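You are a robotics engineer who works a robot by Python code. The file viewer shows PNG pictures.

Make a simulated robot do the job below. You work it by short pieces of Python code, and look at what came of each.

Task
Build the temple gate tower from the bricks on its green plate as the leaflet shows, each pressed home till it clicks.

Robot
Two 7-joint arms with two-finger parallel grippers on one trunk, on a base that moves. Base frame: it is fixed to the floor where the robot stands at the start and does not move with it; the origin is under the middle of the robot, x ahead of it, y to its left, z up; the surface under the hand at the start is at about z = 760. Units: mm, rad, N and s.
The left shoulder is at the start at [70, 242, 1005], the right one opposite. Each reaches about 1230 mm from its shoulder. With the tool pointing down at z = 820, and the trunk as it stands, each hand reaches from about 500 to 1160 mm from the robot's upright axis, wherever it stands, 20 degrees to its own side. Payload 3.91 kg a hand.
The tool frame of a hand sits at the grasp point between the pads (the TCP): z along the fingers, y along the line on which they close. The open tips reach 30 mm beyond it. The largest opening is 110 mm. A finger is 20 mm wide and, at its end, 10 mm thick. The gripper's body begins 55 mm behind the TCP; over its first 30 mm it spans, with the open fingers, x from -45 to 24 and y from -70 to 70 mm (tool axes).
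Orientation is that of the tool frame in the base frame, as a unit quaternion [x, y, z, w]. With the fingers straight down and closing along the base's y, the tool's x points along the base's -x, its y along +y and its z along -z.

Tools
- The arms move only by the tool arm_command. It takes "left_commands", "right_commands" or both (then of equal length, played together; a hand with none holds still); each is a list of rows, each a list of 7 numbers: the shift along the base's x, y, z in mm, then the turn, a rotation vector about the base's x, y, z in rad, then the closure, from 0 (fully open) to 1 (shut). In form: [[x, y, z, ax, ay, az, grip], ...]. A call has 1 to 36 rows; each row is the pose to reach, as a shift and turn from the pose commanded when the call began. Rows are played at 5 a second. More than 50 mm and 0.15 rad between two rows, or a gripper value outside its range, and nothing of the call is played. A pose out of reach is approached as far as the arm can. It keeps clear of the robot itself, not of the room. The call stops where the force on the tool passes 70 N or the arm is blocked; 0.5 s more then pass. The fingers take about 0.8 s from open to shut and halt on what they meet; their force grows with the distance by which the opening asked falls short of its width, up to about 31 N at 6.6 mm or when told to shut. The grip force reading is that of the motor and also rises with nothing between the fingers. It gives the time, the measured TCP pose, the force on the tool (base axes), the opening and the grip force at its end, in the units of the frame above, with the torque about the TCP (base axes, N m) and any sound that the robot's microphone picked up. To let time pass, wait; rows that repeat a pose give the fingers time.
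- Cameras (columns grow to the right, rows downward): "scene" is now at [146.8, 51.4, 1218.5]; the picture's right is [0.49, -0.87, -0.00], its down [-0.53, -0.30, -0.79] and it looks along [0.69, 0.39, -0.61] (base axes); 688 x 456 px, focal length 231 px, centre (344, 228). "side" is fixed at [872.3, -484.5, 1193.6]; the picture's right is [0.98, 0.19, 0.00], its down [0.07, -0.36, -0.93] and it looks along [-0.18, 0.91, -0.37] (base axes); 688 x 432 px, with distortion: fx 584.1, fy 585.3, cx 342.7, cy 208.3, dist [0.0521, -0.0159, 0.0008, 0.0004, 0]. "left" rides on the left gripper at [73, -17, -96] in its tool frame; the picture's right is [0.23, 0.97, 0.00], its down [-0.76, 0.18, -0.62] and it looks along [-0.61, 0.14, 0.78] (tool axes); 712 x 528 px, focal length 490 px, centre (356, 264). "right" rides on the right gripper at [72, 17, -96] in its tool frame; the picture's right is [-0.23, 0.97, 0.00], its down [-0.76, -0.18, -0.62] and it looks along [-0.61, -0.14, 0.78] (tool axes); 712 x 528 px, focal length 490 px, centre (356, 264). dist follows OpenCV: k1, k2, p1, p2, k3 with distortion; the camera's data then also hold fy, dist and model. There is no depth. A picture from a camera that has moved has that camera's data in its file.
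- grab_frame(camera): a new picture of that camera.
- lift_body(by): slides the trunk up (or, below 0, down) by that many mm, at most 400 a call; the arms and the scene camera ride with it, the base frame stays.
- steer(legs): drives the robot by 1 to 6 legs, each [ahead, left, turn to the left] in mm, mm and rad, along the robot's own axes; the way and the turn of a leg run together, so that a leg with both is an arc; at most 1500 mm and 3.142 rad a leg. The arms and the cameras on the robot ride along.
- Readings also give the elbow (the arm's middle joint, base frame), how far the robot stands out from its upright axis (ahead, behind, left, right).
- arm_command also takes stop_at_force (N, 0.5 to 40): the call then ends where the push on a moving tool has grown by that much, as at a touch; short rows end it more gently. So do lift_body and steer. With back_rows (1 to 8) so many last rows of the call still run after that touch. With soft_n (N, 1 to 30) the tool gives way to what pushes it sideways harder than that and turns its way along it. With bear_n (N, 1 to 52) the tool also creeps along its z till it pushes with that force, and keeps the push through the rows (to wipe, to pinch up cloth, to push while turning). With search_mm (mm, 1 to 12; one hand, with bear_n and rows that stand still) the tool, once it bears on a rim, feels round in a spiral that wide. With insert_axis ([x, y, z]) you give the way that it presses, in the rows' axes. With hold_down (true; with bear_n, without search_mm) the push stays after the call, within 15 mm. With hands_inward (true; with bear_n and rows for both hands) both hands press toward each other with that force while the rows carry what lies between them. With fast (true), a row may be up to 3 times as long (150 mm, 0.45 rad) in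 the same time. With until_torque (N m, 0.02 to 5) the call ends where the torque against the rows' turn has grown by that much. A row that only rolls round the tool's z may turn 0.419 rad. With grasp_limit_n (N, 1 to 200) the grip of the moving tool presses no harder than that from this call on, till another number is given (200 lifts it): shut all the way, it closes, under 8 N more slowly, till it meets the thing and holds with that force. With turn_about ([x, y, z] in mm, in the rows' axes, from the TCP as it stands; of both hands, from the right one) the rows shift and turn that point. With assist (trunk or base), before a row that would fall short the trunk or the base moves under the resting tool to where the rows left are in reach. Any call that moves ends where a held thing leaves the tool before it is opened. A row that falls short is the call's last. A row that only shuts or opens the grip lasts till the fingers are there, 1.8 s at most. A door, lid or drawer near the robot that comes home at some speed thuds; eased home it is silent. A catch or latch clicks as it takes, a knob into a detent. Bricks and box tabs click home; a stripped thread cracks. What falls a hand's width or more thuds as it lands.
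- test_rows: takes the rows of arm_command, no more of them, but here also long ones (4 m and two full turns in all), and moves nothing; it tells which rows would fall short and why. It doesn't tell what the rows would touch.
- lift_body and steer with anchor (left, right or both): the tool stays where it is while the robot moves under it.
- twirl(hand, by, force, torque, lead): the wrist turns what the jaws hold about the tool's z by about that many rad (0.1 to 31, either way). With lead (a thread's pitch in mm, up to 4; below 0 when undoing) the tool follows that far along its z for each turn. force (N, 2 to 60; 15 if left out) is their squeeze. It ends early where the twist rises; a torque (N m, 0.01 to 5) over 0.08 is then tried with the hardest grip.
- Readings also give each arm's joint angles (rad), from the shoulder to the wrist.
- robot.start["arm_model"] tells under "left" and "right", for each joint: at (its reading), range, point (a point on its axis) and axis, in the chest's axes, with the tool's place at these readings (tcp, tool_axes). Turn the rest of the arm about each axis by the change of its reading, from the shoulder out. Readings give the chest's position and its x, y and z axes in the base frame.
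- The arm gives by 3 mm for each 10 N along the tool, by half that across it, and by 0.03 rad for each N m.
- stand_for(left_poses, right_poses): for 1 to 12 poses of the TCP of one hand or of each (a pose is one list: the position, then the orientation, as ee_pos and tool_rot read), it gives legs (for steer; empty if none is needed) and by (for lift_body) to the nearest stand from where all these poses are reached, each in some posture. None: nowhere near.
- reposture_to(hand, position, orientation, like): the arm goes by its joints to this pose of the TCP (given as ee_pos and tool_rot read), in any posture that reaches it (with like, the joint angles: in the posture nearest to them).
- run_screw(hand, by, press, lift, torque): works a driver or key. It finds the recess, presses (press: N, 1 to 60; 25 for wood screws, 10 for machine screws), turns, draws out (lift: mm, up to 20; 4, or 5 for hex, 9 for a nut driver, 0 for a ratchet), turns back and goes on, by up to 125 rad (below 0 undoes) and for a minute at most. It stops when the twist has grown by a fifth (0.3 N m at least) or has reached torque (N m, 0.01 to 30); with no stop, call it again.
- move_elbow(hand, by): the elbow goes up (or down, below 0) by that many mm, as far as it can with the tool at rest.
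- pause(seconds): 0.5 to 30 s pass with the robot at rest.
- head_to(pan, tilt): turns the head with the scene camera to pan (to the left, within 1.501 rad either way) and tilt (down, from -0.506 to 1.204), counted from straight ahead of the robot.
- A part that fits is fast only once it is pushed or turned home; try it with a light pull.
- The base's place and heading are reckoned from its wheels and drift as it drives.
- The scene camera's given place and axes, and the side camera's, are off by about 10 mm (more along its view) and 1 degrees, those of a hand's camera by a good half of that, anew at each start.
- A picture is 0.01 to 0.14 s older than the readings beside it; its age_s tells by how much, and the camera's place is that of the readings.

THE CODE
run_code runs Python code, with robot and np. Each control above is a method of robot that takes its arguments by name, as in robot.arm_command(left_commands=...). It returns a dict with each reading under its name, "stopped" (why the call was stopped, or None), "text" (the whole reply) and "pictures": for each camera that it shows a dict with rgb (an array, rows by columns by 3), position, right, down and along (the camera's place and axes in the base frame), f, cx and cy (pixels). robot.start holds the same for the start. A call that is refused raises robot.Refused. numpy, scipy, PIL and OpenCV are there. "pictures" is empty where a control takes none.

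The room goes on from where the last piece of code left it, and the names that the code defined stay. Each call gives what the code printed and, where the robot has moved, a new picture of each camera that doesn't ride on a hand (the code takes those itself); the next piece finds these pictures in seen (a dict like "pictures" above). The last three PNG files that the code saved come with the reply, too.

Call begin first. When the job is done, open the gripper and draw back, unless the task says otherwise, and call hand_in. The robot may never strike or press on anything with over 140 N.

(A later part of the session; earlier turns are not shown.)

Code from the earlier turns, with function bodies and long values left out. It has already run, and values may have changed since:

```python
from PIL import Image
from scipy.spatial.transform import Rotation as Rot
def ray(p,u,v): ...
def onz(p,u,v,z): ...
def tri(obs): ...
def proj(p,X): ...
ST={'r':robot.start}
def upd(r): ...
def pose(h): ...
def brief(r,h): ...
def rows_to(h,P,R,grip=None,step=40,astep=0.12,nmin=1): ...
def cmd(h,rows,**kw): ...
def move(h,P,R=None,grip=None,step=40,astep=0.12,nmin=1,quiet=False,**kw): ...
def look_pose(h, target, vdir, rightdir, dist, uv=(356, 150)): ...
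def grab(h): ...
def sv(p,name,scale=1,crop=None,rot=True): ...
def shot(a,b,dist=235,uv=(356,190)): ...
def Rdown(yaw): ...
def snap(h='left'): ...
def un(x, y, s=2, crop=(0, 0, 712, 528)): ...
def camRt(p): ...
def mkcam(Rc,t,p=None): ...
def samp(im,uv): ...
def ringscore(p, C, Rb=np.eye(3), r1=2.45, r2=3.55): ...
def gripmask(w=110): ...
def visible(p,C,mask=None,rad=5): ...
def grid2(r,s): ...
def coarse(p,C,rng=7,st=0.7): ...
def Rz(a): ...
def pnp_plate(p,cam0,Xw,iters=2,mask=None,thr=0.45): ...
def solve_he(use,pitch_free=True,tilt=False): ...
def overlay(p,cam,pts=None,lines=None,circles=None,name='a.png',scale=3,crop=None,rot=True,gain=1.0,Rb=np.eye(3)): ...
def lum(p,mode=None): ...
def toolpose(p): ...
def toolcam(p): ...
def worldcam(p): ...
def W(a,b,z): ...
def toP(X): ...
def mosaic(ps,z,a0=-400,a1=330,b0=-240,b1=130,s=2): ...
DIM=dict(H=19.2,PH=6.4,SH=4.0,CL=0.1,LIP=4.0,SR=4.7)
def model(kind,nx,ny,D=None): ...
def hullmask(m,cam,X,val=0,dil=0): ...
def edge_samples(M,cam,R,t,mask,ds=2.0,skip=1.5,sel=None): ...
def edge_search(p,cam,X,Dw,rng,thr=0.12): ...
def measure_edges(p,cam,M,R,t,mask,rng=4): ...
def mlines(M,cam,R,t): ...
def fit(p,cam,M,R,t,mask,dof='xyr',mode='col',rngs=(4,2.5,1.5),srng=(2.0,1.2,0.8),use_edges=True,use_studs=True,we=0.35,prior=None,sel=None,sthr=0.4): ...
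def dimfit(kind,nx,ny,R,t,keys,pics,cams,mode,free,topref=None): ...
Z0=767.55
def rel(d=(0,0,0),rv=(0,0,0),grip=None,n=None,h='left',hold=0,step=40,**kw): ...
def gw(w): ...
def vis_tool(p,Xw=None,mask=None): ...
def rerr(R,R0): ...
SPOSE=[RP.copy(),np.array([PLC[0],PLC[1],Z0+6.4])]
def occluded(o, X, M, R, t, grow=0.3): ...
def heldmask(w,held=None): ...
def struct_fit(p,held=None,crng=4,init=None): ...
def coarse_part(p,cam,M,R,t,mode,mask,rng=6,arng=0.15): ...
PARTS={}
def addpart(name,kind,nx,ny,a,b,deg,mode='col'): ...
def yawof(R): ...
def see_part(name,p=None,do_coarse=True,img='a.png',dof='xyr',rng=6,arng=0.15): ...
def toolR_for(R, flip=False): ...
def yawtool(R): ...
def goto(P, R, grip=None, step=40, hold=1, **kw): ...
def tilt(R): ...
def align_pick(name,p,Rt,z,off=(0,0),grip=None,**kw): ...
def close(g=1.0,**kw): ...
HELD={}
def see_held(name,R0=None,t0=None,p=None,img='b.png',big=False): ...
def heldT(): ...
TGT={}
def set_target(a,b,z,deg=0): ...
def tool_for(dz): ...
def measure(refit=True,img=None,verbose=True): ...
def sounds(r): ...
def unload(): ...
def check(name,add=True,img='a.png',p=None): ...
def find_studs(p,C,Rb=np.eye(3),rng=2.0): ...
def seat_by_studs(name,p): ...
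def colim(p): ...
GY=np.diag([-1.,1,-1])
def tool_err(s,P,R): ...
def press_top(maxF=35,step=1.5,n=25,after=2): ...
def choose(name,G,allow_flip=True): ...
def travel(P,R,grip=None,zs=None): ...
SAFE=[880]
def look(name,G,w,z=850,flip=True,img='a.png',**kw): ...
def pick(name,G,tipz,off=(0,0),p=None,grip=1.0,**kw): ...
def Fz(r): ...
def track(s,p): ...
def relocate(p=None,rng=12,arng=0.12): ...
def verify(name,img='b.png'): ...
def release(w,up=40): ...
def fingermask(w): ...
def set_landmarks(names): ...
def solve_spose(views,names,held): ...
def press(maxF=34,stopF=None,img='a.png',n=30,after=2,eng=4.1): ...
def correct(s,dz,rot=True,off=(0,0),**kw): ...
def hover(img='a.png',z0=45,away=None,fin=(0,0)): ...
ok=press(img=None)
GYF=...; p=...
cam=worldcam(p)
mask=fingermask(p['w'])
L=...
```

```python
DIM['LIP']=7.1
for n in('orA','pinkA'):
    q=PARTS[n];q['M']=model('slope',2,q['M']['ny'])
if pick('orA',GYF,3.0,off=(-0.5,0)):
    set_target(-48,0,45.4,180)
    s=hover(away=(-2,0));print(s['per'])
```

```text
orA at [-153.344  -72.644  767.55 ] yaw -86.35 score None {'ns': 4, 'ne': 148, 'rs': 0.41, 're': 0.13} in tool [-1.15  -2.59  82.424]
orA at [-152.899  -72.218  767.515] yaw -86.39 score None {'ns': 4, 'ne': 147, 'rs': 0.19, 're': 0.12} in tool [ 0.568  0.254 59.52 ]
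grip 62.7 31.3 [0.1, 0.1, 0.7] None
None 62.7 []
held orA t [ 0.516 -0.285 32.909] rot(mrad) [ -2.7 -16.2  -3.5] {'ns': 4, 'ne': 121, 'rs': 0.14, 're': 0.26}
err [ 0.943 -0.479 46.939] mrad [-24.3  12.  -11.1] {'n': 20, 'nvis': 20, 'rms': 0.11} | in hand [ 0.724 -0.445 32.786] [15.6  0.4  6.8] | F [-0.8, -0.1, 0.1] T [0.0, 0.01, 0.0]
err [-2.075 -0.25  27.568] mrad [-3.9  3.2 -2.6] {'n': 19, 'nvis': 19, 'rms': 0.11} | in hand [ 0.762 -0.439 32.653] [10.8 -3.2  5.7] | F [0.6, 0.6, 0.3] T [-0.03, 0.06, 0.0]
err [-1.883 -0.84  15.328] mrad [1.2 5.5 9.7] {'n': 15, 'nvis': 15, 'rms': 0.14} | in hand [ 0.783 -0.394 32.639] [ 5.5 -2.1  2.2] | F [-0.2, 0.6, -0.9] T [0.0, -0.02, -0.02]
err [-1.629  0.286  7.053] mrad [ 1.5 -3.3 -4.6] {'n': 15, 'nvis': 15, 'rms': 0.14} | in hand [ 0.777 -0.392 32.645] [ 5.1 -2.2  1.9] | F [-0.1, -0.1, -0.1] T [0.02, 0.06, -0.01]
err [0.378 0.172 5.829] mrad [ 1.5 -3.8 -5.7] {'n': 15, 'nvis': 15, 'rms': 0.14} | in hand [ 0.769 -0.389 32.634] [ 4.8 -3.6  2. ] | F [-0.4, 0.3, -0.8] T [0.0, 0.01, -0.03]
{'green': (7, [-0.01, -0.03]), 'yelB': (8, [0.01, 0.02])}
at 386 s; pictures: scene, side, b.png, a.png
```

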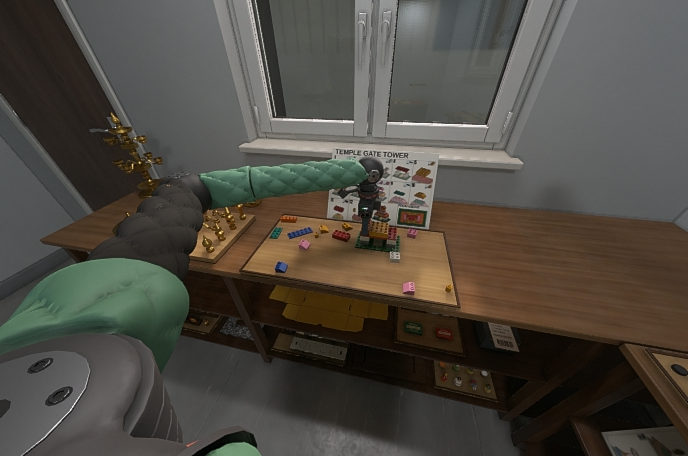

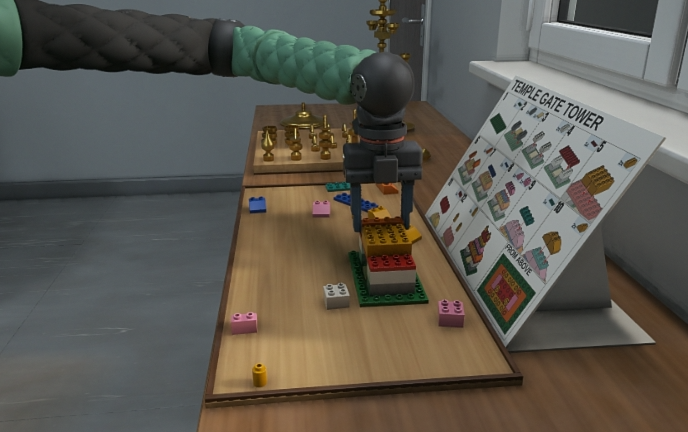

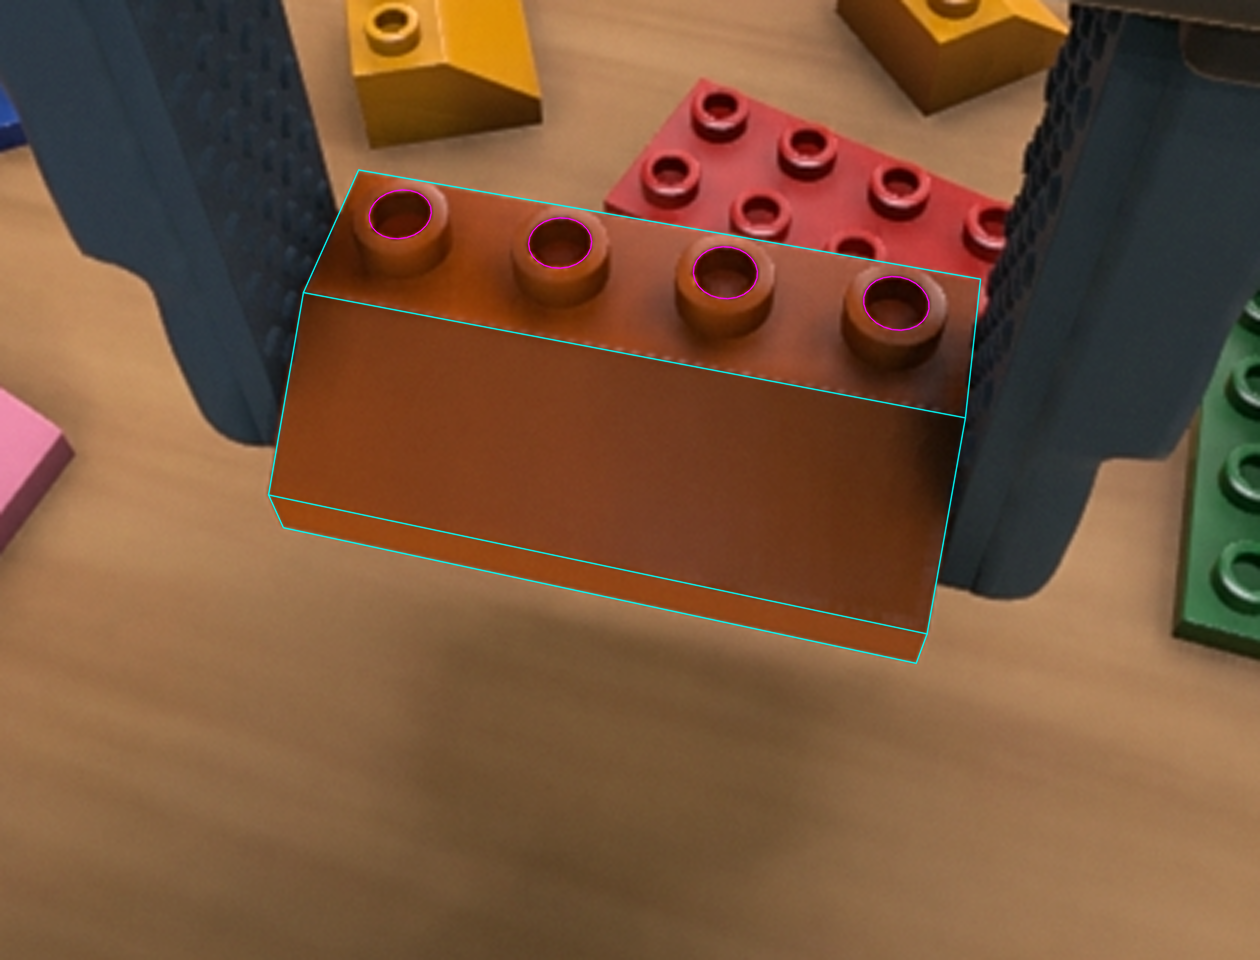

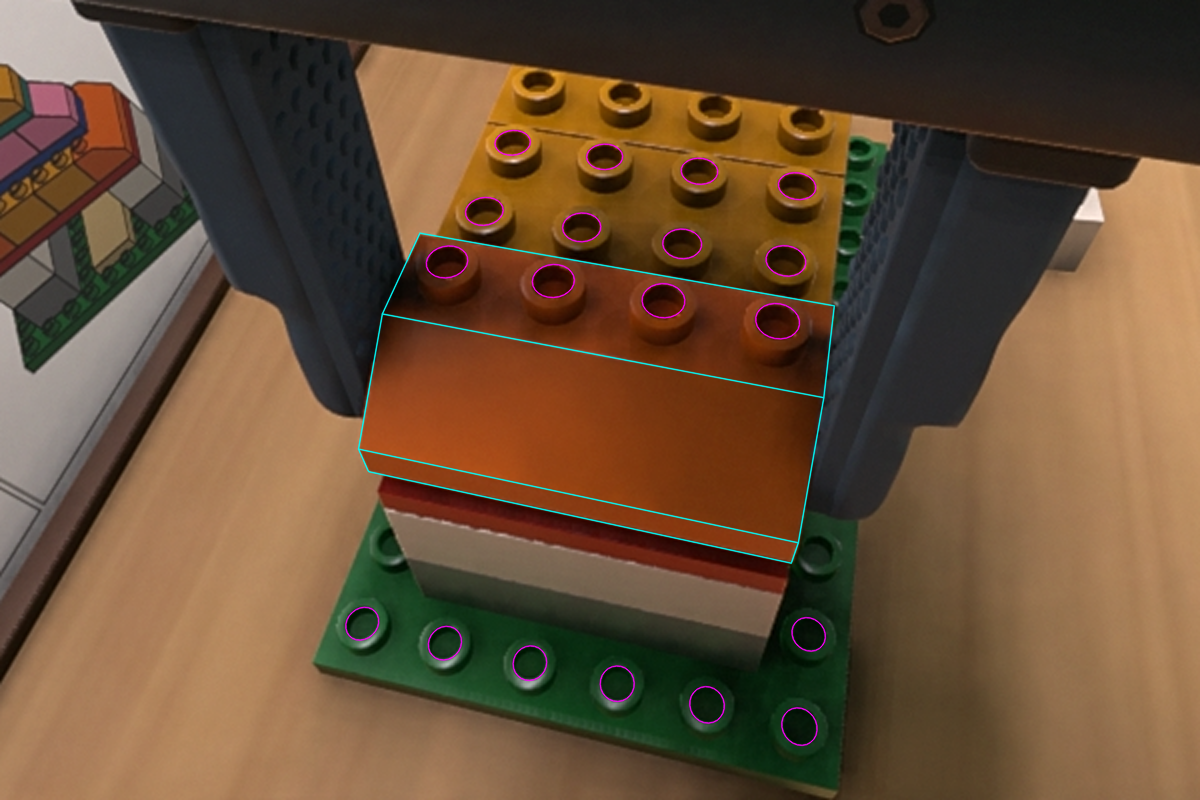

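```python
ok=press(img=None)
if ok:
    release(76);verify('orA')
    addpart('orB','slope',2,4,-386,73,96)
    p=look('orB',GY,76,z=865,flip=False,rng=8)
    Image.fromarray(mosaic([p],Z0+5,-470,-310,10,130,6)).save('c.png')
```

```text
0 [] e [0.31 0.17 5.96] [ 1. -4. -5.] F [-0.01, -0.24, -0.05] hand z 32.6 15
1 [] e [ 0.15 -0.04  3.85] [ 3. -5. -3.] F [-0.08, -0.24, -0.12] hand z 32.7 15
2 [] e [ 0.14 -0.02  3.74] [ 2. -2. -4.] F [0.23, 0.15, 0.65] hand z 32.6 15
3 [] e [ 0.21 -0.    3.34] [ 0. -2. -4.] F [-0.85, -0.92, 2.18] hand z 32.6 15
4 [] e [ 0.18 -0.04  3.25] [-1. -0. -5.] F [0.92, 0.48, 5.32] hand z 32.6 15
5 [] e [ 0.19 -0.02  3.2 ] [ 1.  1. -4.] F [0.45, 1.17, 7.42] hand z 32.6 15
6 [] e [ 0.15 -0.03  3.15] [ 2.  0. -4.] F [0.18, 1.26, 10.03] hand z 32.6 15
7 [] e [ 0.13 -0.03  2.99] [ 3. -2. -4.] F [-0.6, 1.06, 14.0] hand z 32.6 15
8 [] e [ 0.14 -0.    2.73] [ 0.  1. -4.] F [-4.3, 1.05, 18.09] hand z 32.6 15
9 ['heard: click'] e [ 0.23  0.02 -0.08] [-2. -1. -3.] F [-2.27, 2.05, 18.21] hand z 32.8 15
10 [] e [ 0.28  0.04 -0.18] [-2. -2. -3.] F [-2.3, 2.62, 21.43] hand z 32.8 15
11 [] e [ 0.33  0.06 -0.26] [-1. -4. -2.] F [-2.23, 2.41, 25.2] hand z 32.9 15
unloaded [0.6, -0.6, 0.2] []
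released []
relocate 0.62 0.0 [-1.618  1.543  0.   ]
seat orA [ 0.398 -0.148 -0.102] [ -7.3 -20.3  -2.8] {'ns': 4, 'ne': 144, 'rs': 0.07, 're': 0.2} {'n': 31, 'nvis': 31, 'rms': 0.11} {'green': (7, [0.05, -0.02]), 'redP': (4, [-0.07, -0.0]), 'yelA': (8, [0.03, 0.05]), 'yelB': (8, [0.02, -0.1]), 'orA': (4, [-0.07, 0.12])}
plate now at [ -2.852   2.31  772.934] yaw -0.57
orA height over seat by studs -0.16 +- 0.06 4 {'n': 31, 'nvis': 31, 'rms': 0.11}
orB yaw from RA 1.68
orB at [-386.401   70.932  767.55 ] yaw 96.72 score 0.75 {'ns': 4, 'ne': 171, 'rs': 0.23, 're': 0.29} in tool [ 2.766  0.572 96.257]
at 406 s; pictures: scene, side, b.png, a.png, c.png
```

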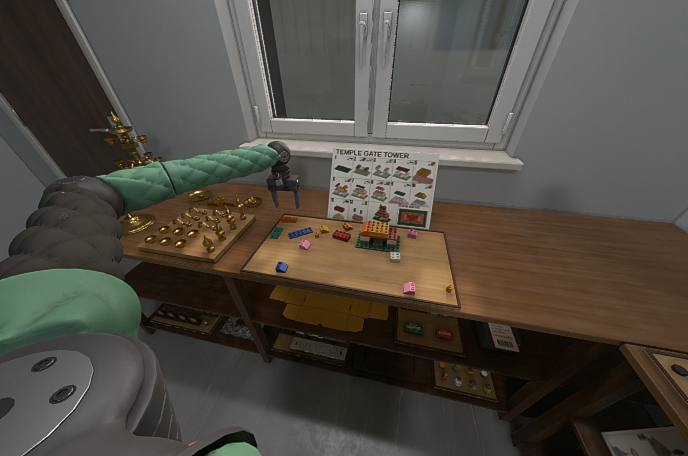

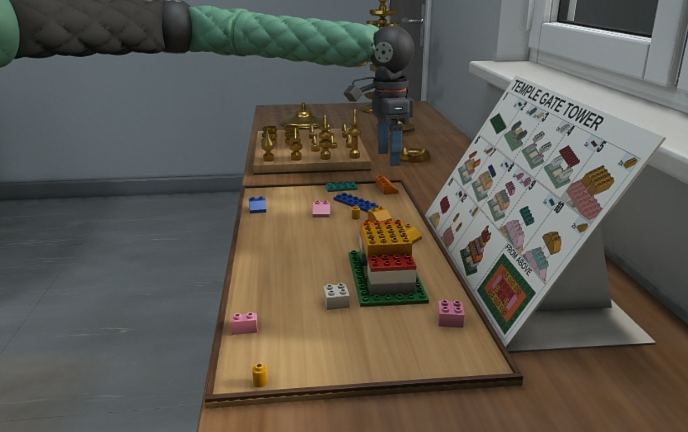

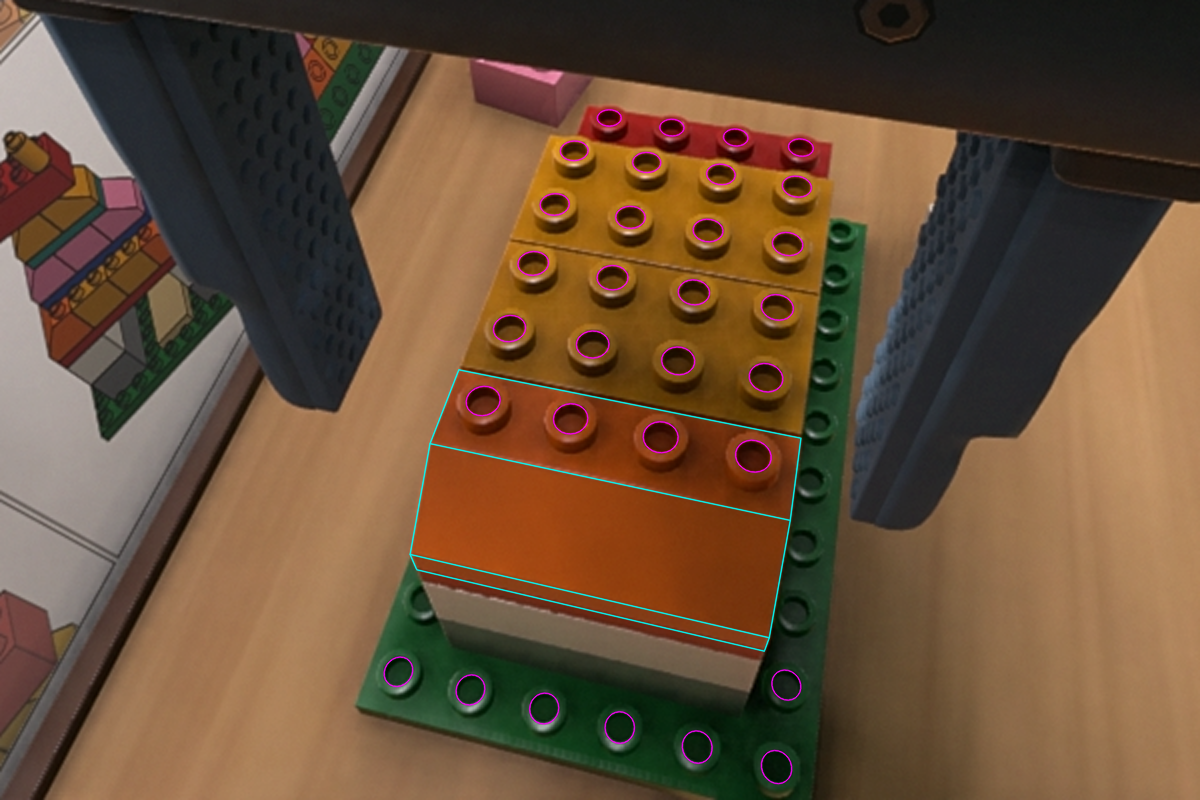

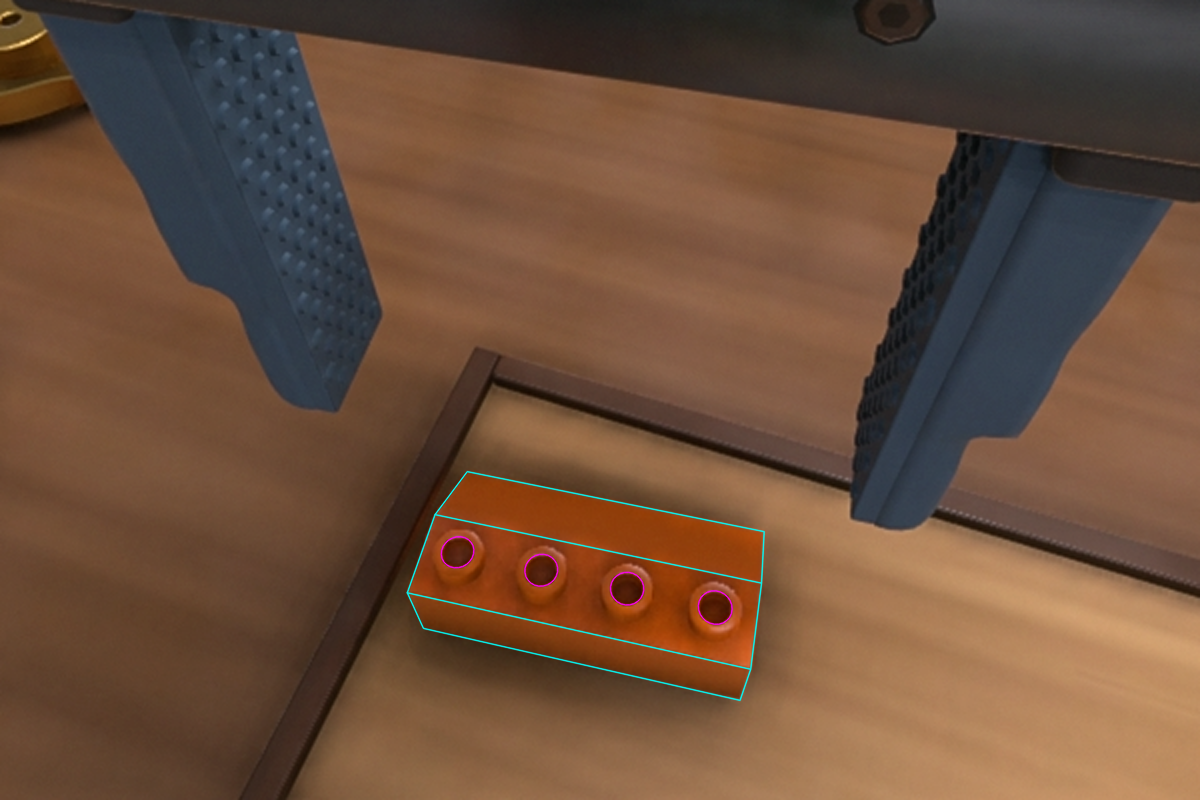

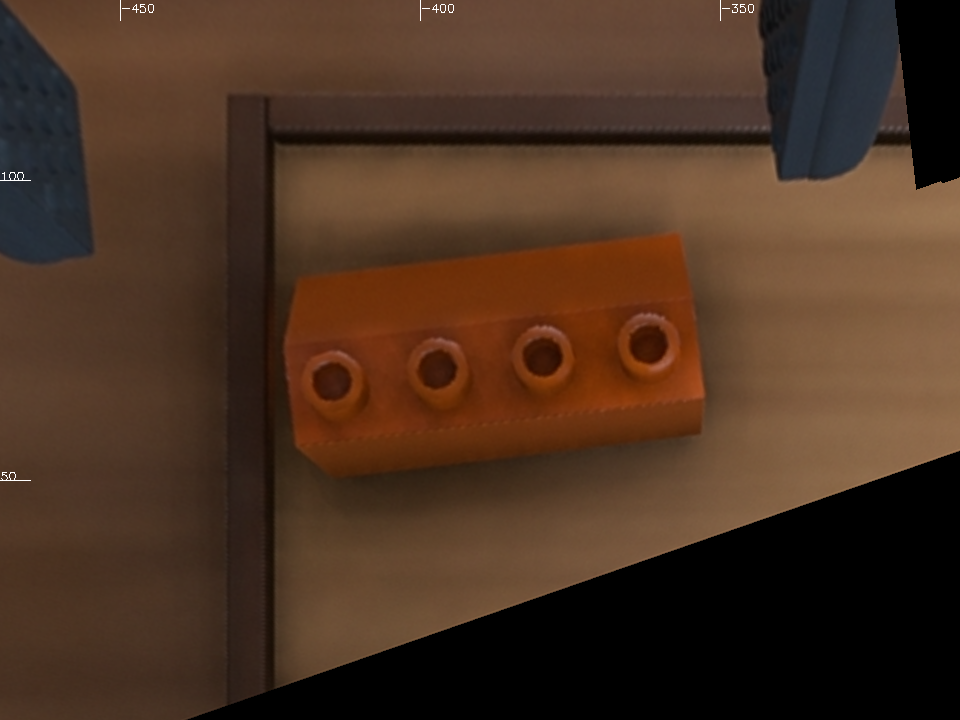

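```python
if pick('orB',GY,7.2,off=(-1.5,0),p=p):
    set_target(48,0,45.4,0)
    s=hover(away=(2,0),fin=(0.3,0));print(s['per'])
```

```text
orB at [-386.231   71.219  767.812] yaw 96.73 score None {'ns': 4, 'ne': 169, 'rs': 0.39, 're': 0.29} in tool [-1.971  0.189 60.598]
grip 62.3 30.8 [-0.8, 0.0, 1.1] None
None 62.3 []
held orB t [-1.944 -0.26  36.359] rot(mrad) [-1.1  0.9 -1.2] {'ns': 3, 'ne': 134, 'rs': 0.49, 're': 0.1}
err [-0.141  0.142 44.285] mrad [-6.5 -1.2 -5.4] {'n': 9, 'nvis': 9, 'rms': 0.12} | in hand [-2.027 -0.287 36.643] [ 4.3 -1.8  0.6] | F [-0.2, 0.3, -0.8] T [0.01, -0.01, 0.0]
err [ 1.634 -0.478 28.338] mrad [-5.4  1.  -6.1] {'n': 8, 'nvis': 8, 'rms': 0.16} | in hand [-1.993 -0.272 36.649] [3.4 0.4 0.9] | F [0.1, 0.3, -0.4] T [0.02, -0.02, 0.0]
err [ 1.164 -0.186 16.181] mrad [-10.3   2.7  -9.8] {'n': 9, 'nvis': 9, 'rms': 0.09} | in hand [-1.041 -0.767 35.43 ] [15.3  7.3 13.4] | F [0.5, 0.0, 0.0] T [0.01, -0.02, -0.04]
err [ 1.735 -0.326  7.292] mrad [-5.3  2.9 -2.5] {'n': 5, 'nvis': 5, 'rms': 0.07} | in hand [-1.24  -0.867 35.556] [18.2  3.3 14.1] | F [0.5, -0.2, -0.6] T [-0.03, -0.02, 0.0]
err [ 0.137 -0.061  5.981] mrad [-5.9  3.7 -1.9] {'n': 6, 'nvis': 6, 'rms': 0.07} | in hand [-1.019 -0.958 35.19 ] [18.4  4.8 13.8] | F [0.4, 0.0, -0.7] T [-0.04, 0.04, 0.01]
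{'yelA': (4, [-0.01, 0.02]), 'yelB': (2, [0.02, -0.02])}
at 421 s; pictures: scene, side, b.png, a.png
```

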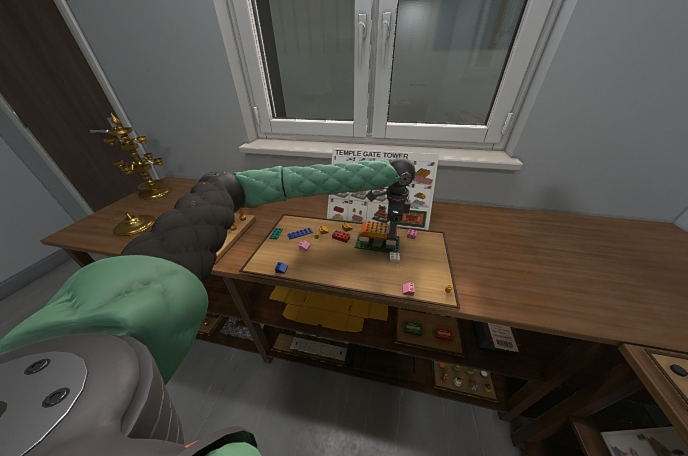

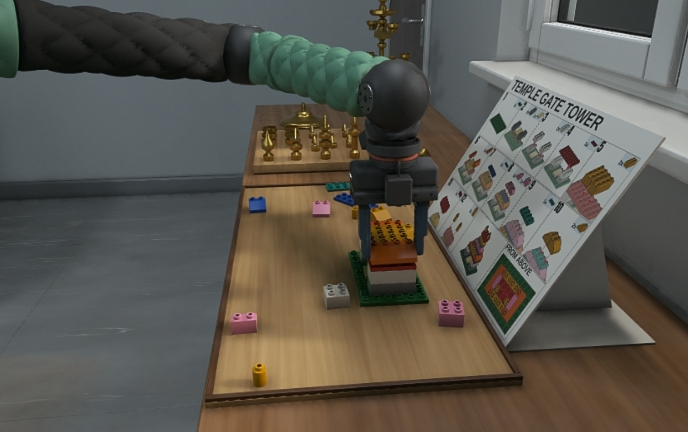

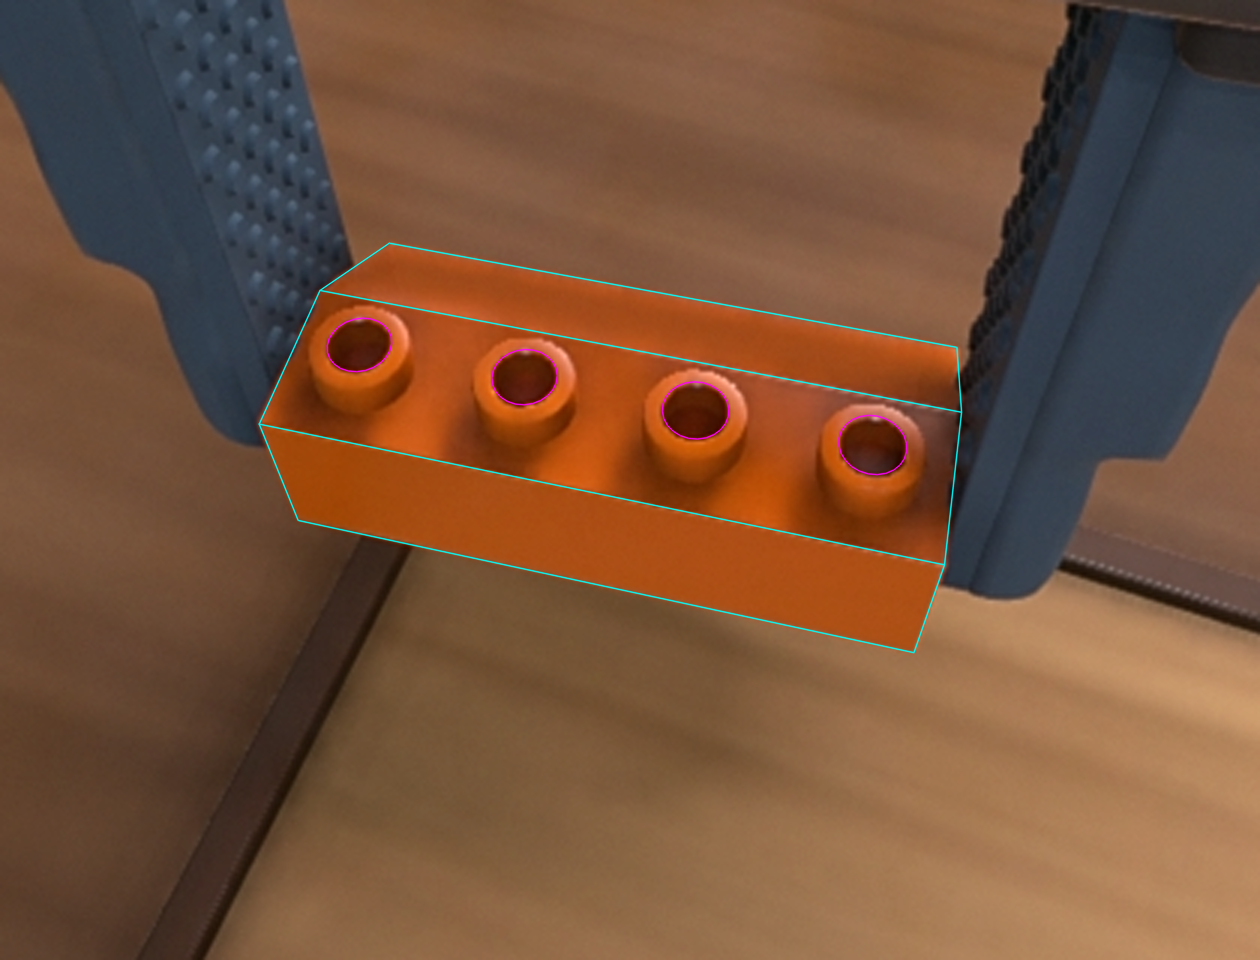

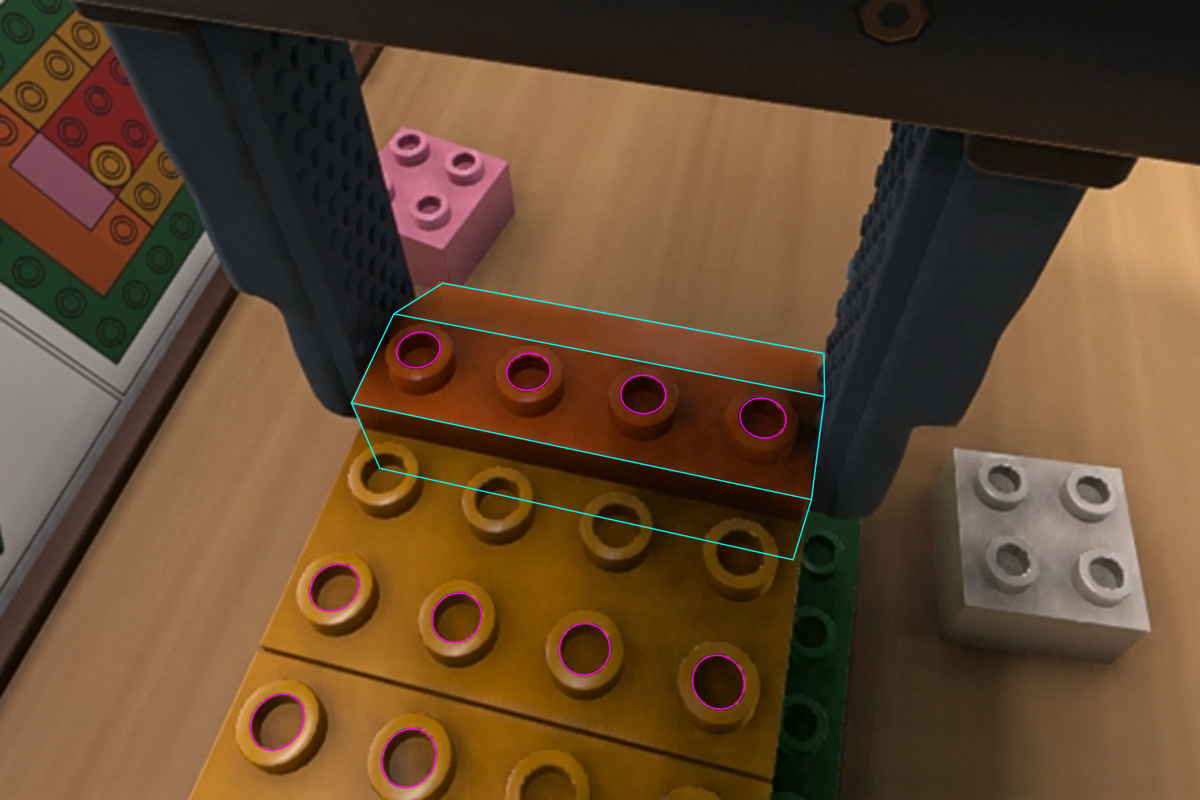

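```python
SEL=[None]
def measure(refit=True,img=None,verbose=True):
    p=snap()
    if refit:
        q=PARTS[HELD['name']]
        R,t,info=fit(p,toolcam(p),q['M'],HELD['R'],HELD['t'],fingermask(p['w']+3),'all',q['mode'],prior=[2,2,2,.03,.03,.03] if SEL[0] is None else [1,1,1,.004,.004,.004],sel=SEL[0]);HELD.update(R=R,t=t)
    s=struct_fit(p,heldT());s['p']=p
    s['Rp']=s['R']@HELD['R'];s['tp']=s['P']+s['R']@HELD['t']
    s['e']=s['tp']-TGT['t'];s['er']=Rot.from_matrix(s['Rp']@TGT['R'].T).as_rotvec()
    if verbose: print('err',s['e'],'mrad',(s['er']*1000).round(1),s['info'],'| in hand',HELD['t'],tilt(HELD['R']@np.round(HELD['R']).T),'| F',ST['r']['left_force'],'T',ST['r']['left_torque'])
    if img:
        M=HELD['M']
        overlay(p,s['cam'],lines=mlines(M,s['cam'],s['Rp'],s['tp']),circles=np.r_[s['X'],M['studs']@s['Rp'].T+s['tp']],name=img,scale=2,crop=(60,0,660,400),gain=1.3)
    return s
UPPER=lambda a,b:min(a[2],b[2])>5
SEL[0]=UPPER
HELD['t']=np.array([-2.0,-0.28,36.65]);HELD['R']=Rot.from_rotvec([.0034,.0004,.0009]).as_matrix()@GY.T
s=measure()
for i in range(3):
    correct(s,5.8,rot=(0.6,0.6,0.7),off=(0.3,0));s=measure(img='a.png')
    if np.linalg.norm(s['e'][:2]-[0.3,0])<0.45: break
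ok=press(img='a.png')
if ok: release(76);verify('orB')
SEL[0]=None
```

```text
err [0.872 0.608 4.841] mrad [10.1 -1.4  8.3] {'n': 6, 'nvis': 6, 'rms': 0.07} | in hand [-1.764 -0.301 36.351] [ 2.4 -0.3  3.4] | F [0.4, 0.0, -0.7] T [-0.04, 0.04, 0.01]
err [0.385 0.18  5.479] mrad [ 0.9 -1.3  7.2] {'n': 6, 'nvis': 6, 'rms': 0.06} | in hand [-1.669 -0.35  36.206] [3.1 0.2 4.3] | F [-0.1, 0.3, 0.4] T [-0.01, 0.01, 0.02]
0 [] e [0.5  0.66 5.02] [ 0. -1.  6.] F [0.23, -0.08, 0.08] hand z 36.2 6
1 [] e [0.82 0.21 4.04] [ 2. -1.  8.] F [-0.03, 0.34, 0.59] hand z 36.3 6
2 [] e [ 0.06 -0.04  3.46] [-0. -1. -3.] F [0.38, -0.94, 1.54] hand z 36.2 6
3 [] e [0.07 0.   3.33] [ 3.  0. -3.] F [1.06, 0.47, 3.29] hand z 36.2 6
4 [] e [0.1  0.02 3.18] [ 3. -0. -2.] F [1.12, 0.67, 5.49] hand z 36.2 6
5 [] e [0.23 0.13 2.89] [ 6. -0. -1.] F [0.53, 1.47, 7.31] hand z 36.5 6
6 [] e [0.16 0.1  2.77] [ 6.  1. -1.] F [-0.19, 1.39, 11.5] hand z 36.4 6
7 [] e [0.2  0.16 2.56] [7. 1. 0.] F [-0.89, 1.2, 15.79] hand z 36.4 6
8 [] e [0.21 0.1  2.32] [ 7. -1. -1.] F [-1.79, 1.67, 19.23] hand z 36.4 6
9 ['heard: click'] e [-0.95 -0.38  1.46] [-5. -4. -4.] F [-0.87, -0.11, 17.44] hand z 34.8 6
SLIP
unloaded [1.4, -0.1, 3.7] []
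released []
relocate 0.77 0.02 [-0.294 -0.956  0.   ]
seat orB [-0.194 -0.09   0.578] [ 1.  -7.2  5.7] {'ns': 4, 'ne': 136, 'rs': 0.33, 're': 0.39} {'n': 12, 'nvis': 12, 'rms': 0.13} {'yelA': (8, [-0.01, -0.06]), 'orB': (4, [0.01, 0.15])}
plate now at [ -2.719   1.501 772.847] yaw 0.04
orB height over seat by studs -0.0 +- 0.13 4 {'n': 12, 'nvis': 12, 'rms': 0.13}
at 434 s; pictures: scene, side, a.png, b.png
```

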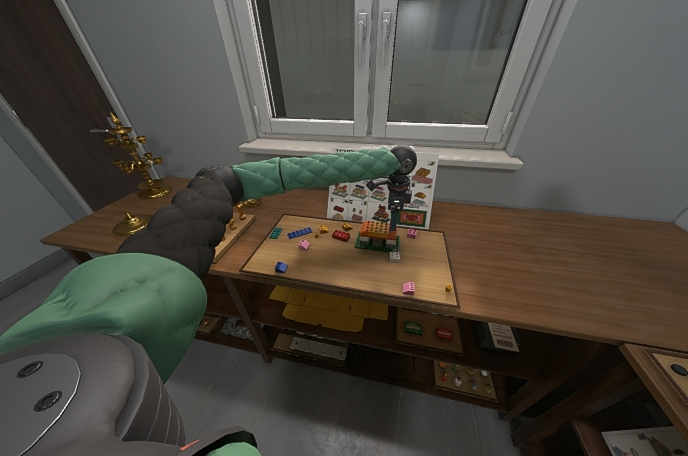

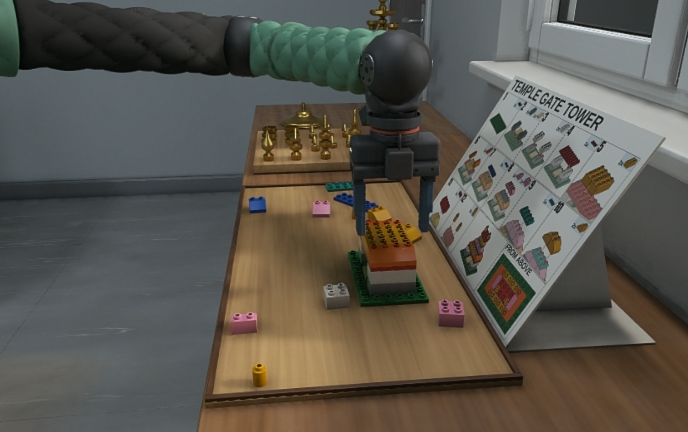

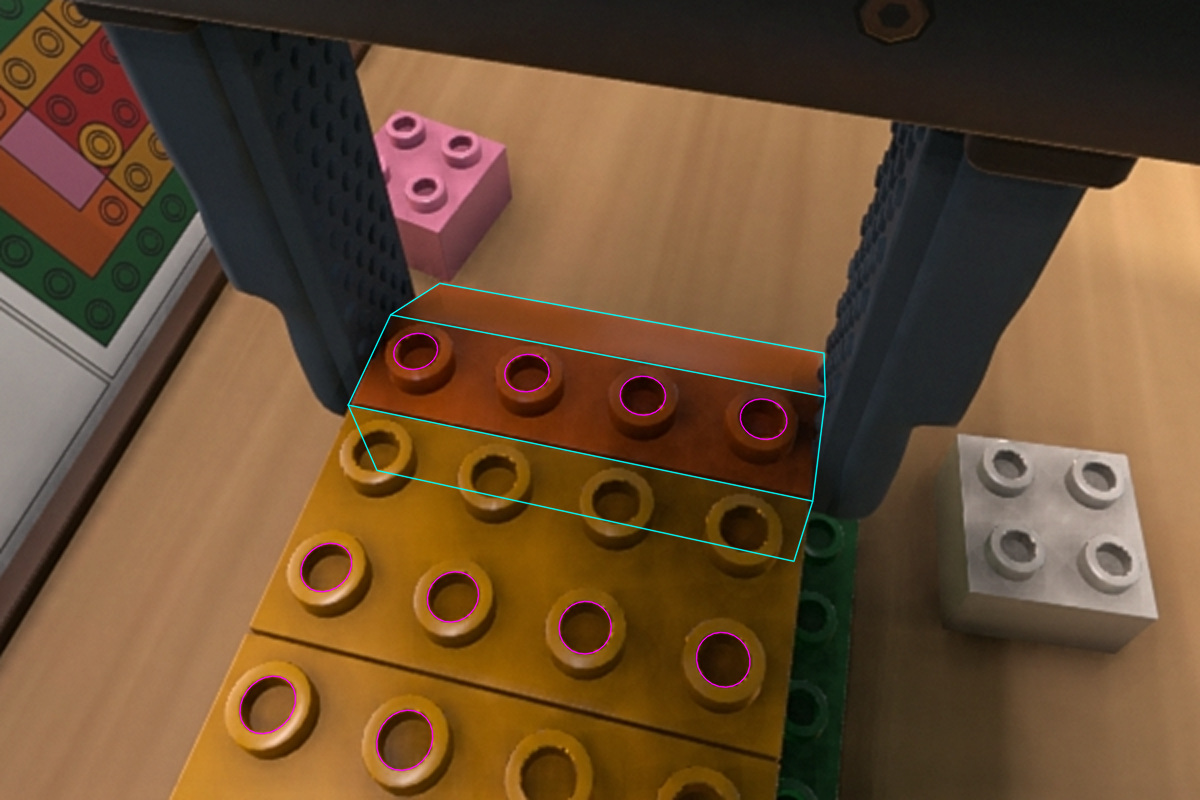

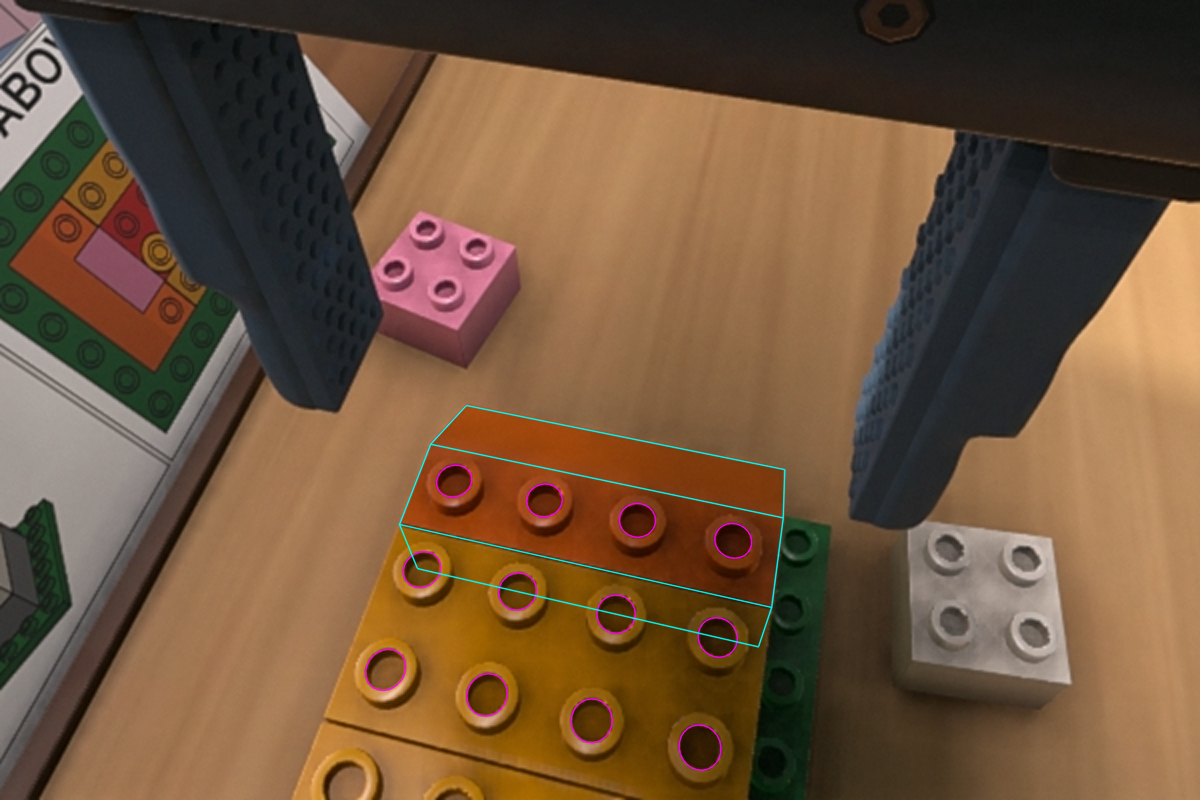

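```python
addpart('blue','plate',6,2,-306,-8,38)
p=look('blue',GY,46,z=850,rng=8)
```

```text
blue yaw from RA 0.66
blue at [-307.119   -4.308  767.55 ] yaw 38.26 score 0.8 {'ns': 12, 'ne': 102, 'rs': 0.25, 're': 0.24} in tool [ 0.515  1.94  82.387]
at 439 s; pictures: scene, side, a.png
```

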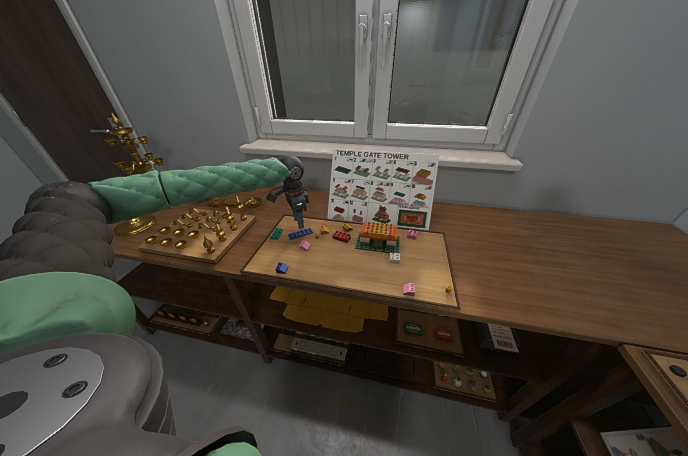

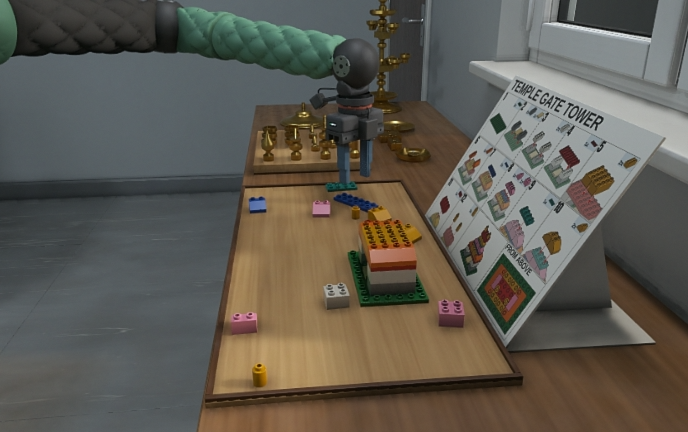

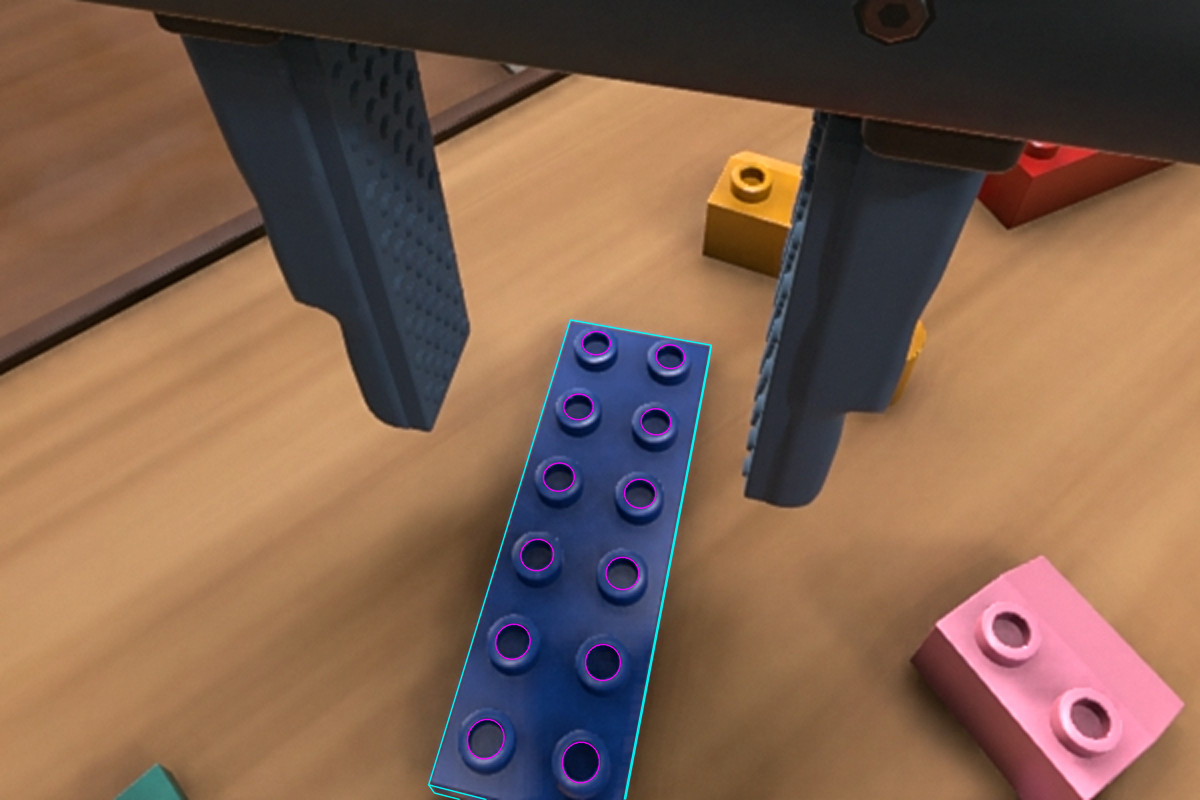

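```python
if pick('blue',GY,2.3,p=p):
    set_target(0,0,64.7,0)
    s=hover();print(s['per'])
```

```text
blue at [-307.923   -4.184  767.959] yaw 38.29 score None {'ns': 12, 'ne': 134, 'rs': 0.19, 're': 0.16} in tool [-0.228 -0.326 46.69 ]
grip 30.9 31.0 [-0.9, -0.3, 0.2] None
None 30.9 []
held blue t [ 0.061 -0.31  32.07 ] rot(mrad) [  1.8 -11.7  -2.7] {'ns': 12, 'ne': 99, 'rs': 0.23, 're': 0.12}
err [-1.903 -0.969 45.808] mrad [-9.9  1.2 -1.4] {'n': 8, 'nvis': 8, 'rms': 0.14} | in hand [ 0.014 -0.281 32.209] [  6.5 -11.8  -2.4] | F [0.6, -0.5, -0.7] T [0.02, 0.01, -0.01]
err [ 0.709 -0.344 15.998] mrad [0.6 1.5 1.2] {'n': 3, 'nvis': 3, 'rms': 0.03} | in hand [ 0.154 -0.412 31.959] [ 6.1 -7.4 -3.3] | F [-0.1, 0.2, 0.7] T [0.01, 0.01, 0.02]
err [-0.114  0.175  6.619] mrad [5.8 4.  0.9] {'n': 4, 'nvis': 4, 'rms': 0.1} | in hand [ 0.345 -0.395 31.705] [ 1.7 -4.7 -4.1] | F [-0.2, -1.0, 0.6] T [-0.03, 0.0, 0.0]
err [-0.21  -0.317  6.731] mrad [6.1 8.5 2.1] {'n': 4, 'nvis': 4, 'rms': 0.1} | in hand [ 0.661 -0.478 31.266] [ 1.   0.4 -4.6] | F [-0.8, -0.7, 0.4] T [-0.01, 0.0, 0.0]
{'yelB': (2, [-0.03, 0.08]), 'orA': (2, [0.02, -0.08])}
at 453 s; pictures: scene, side, b.png, a.png
```

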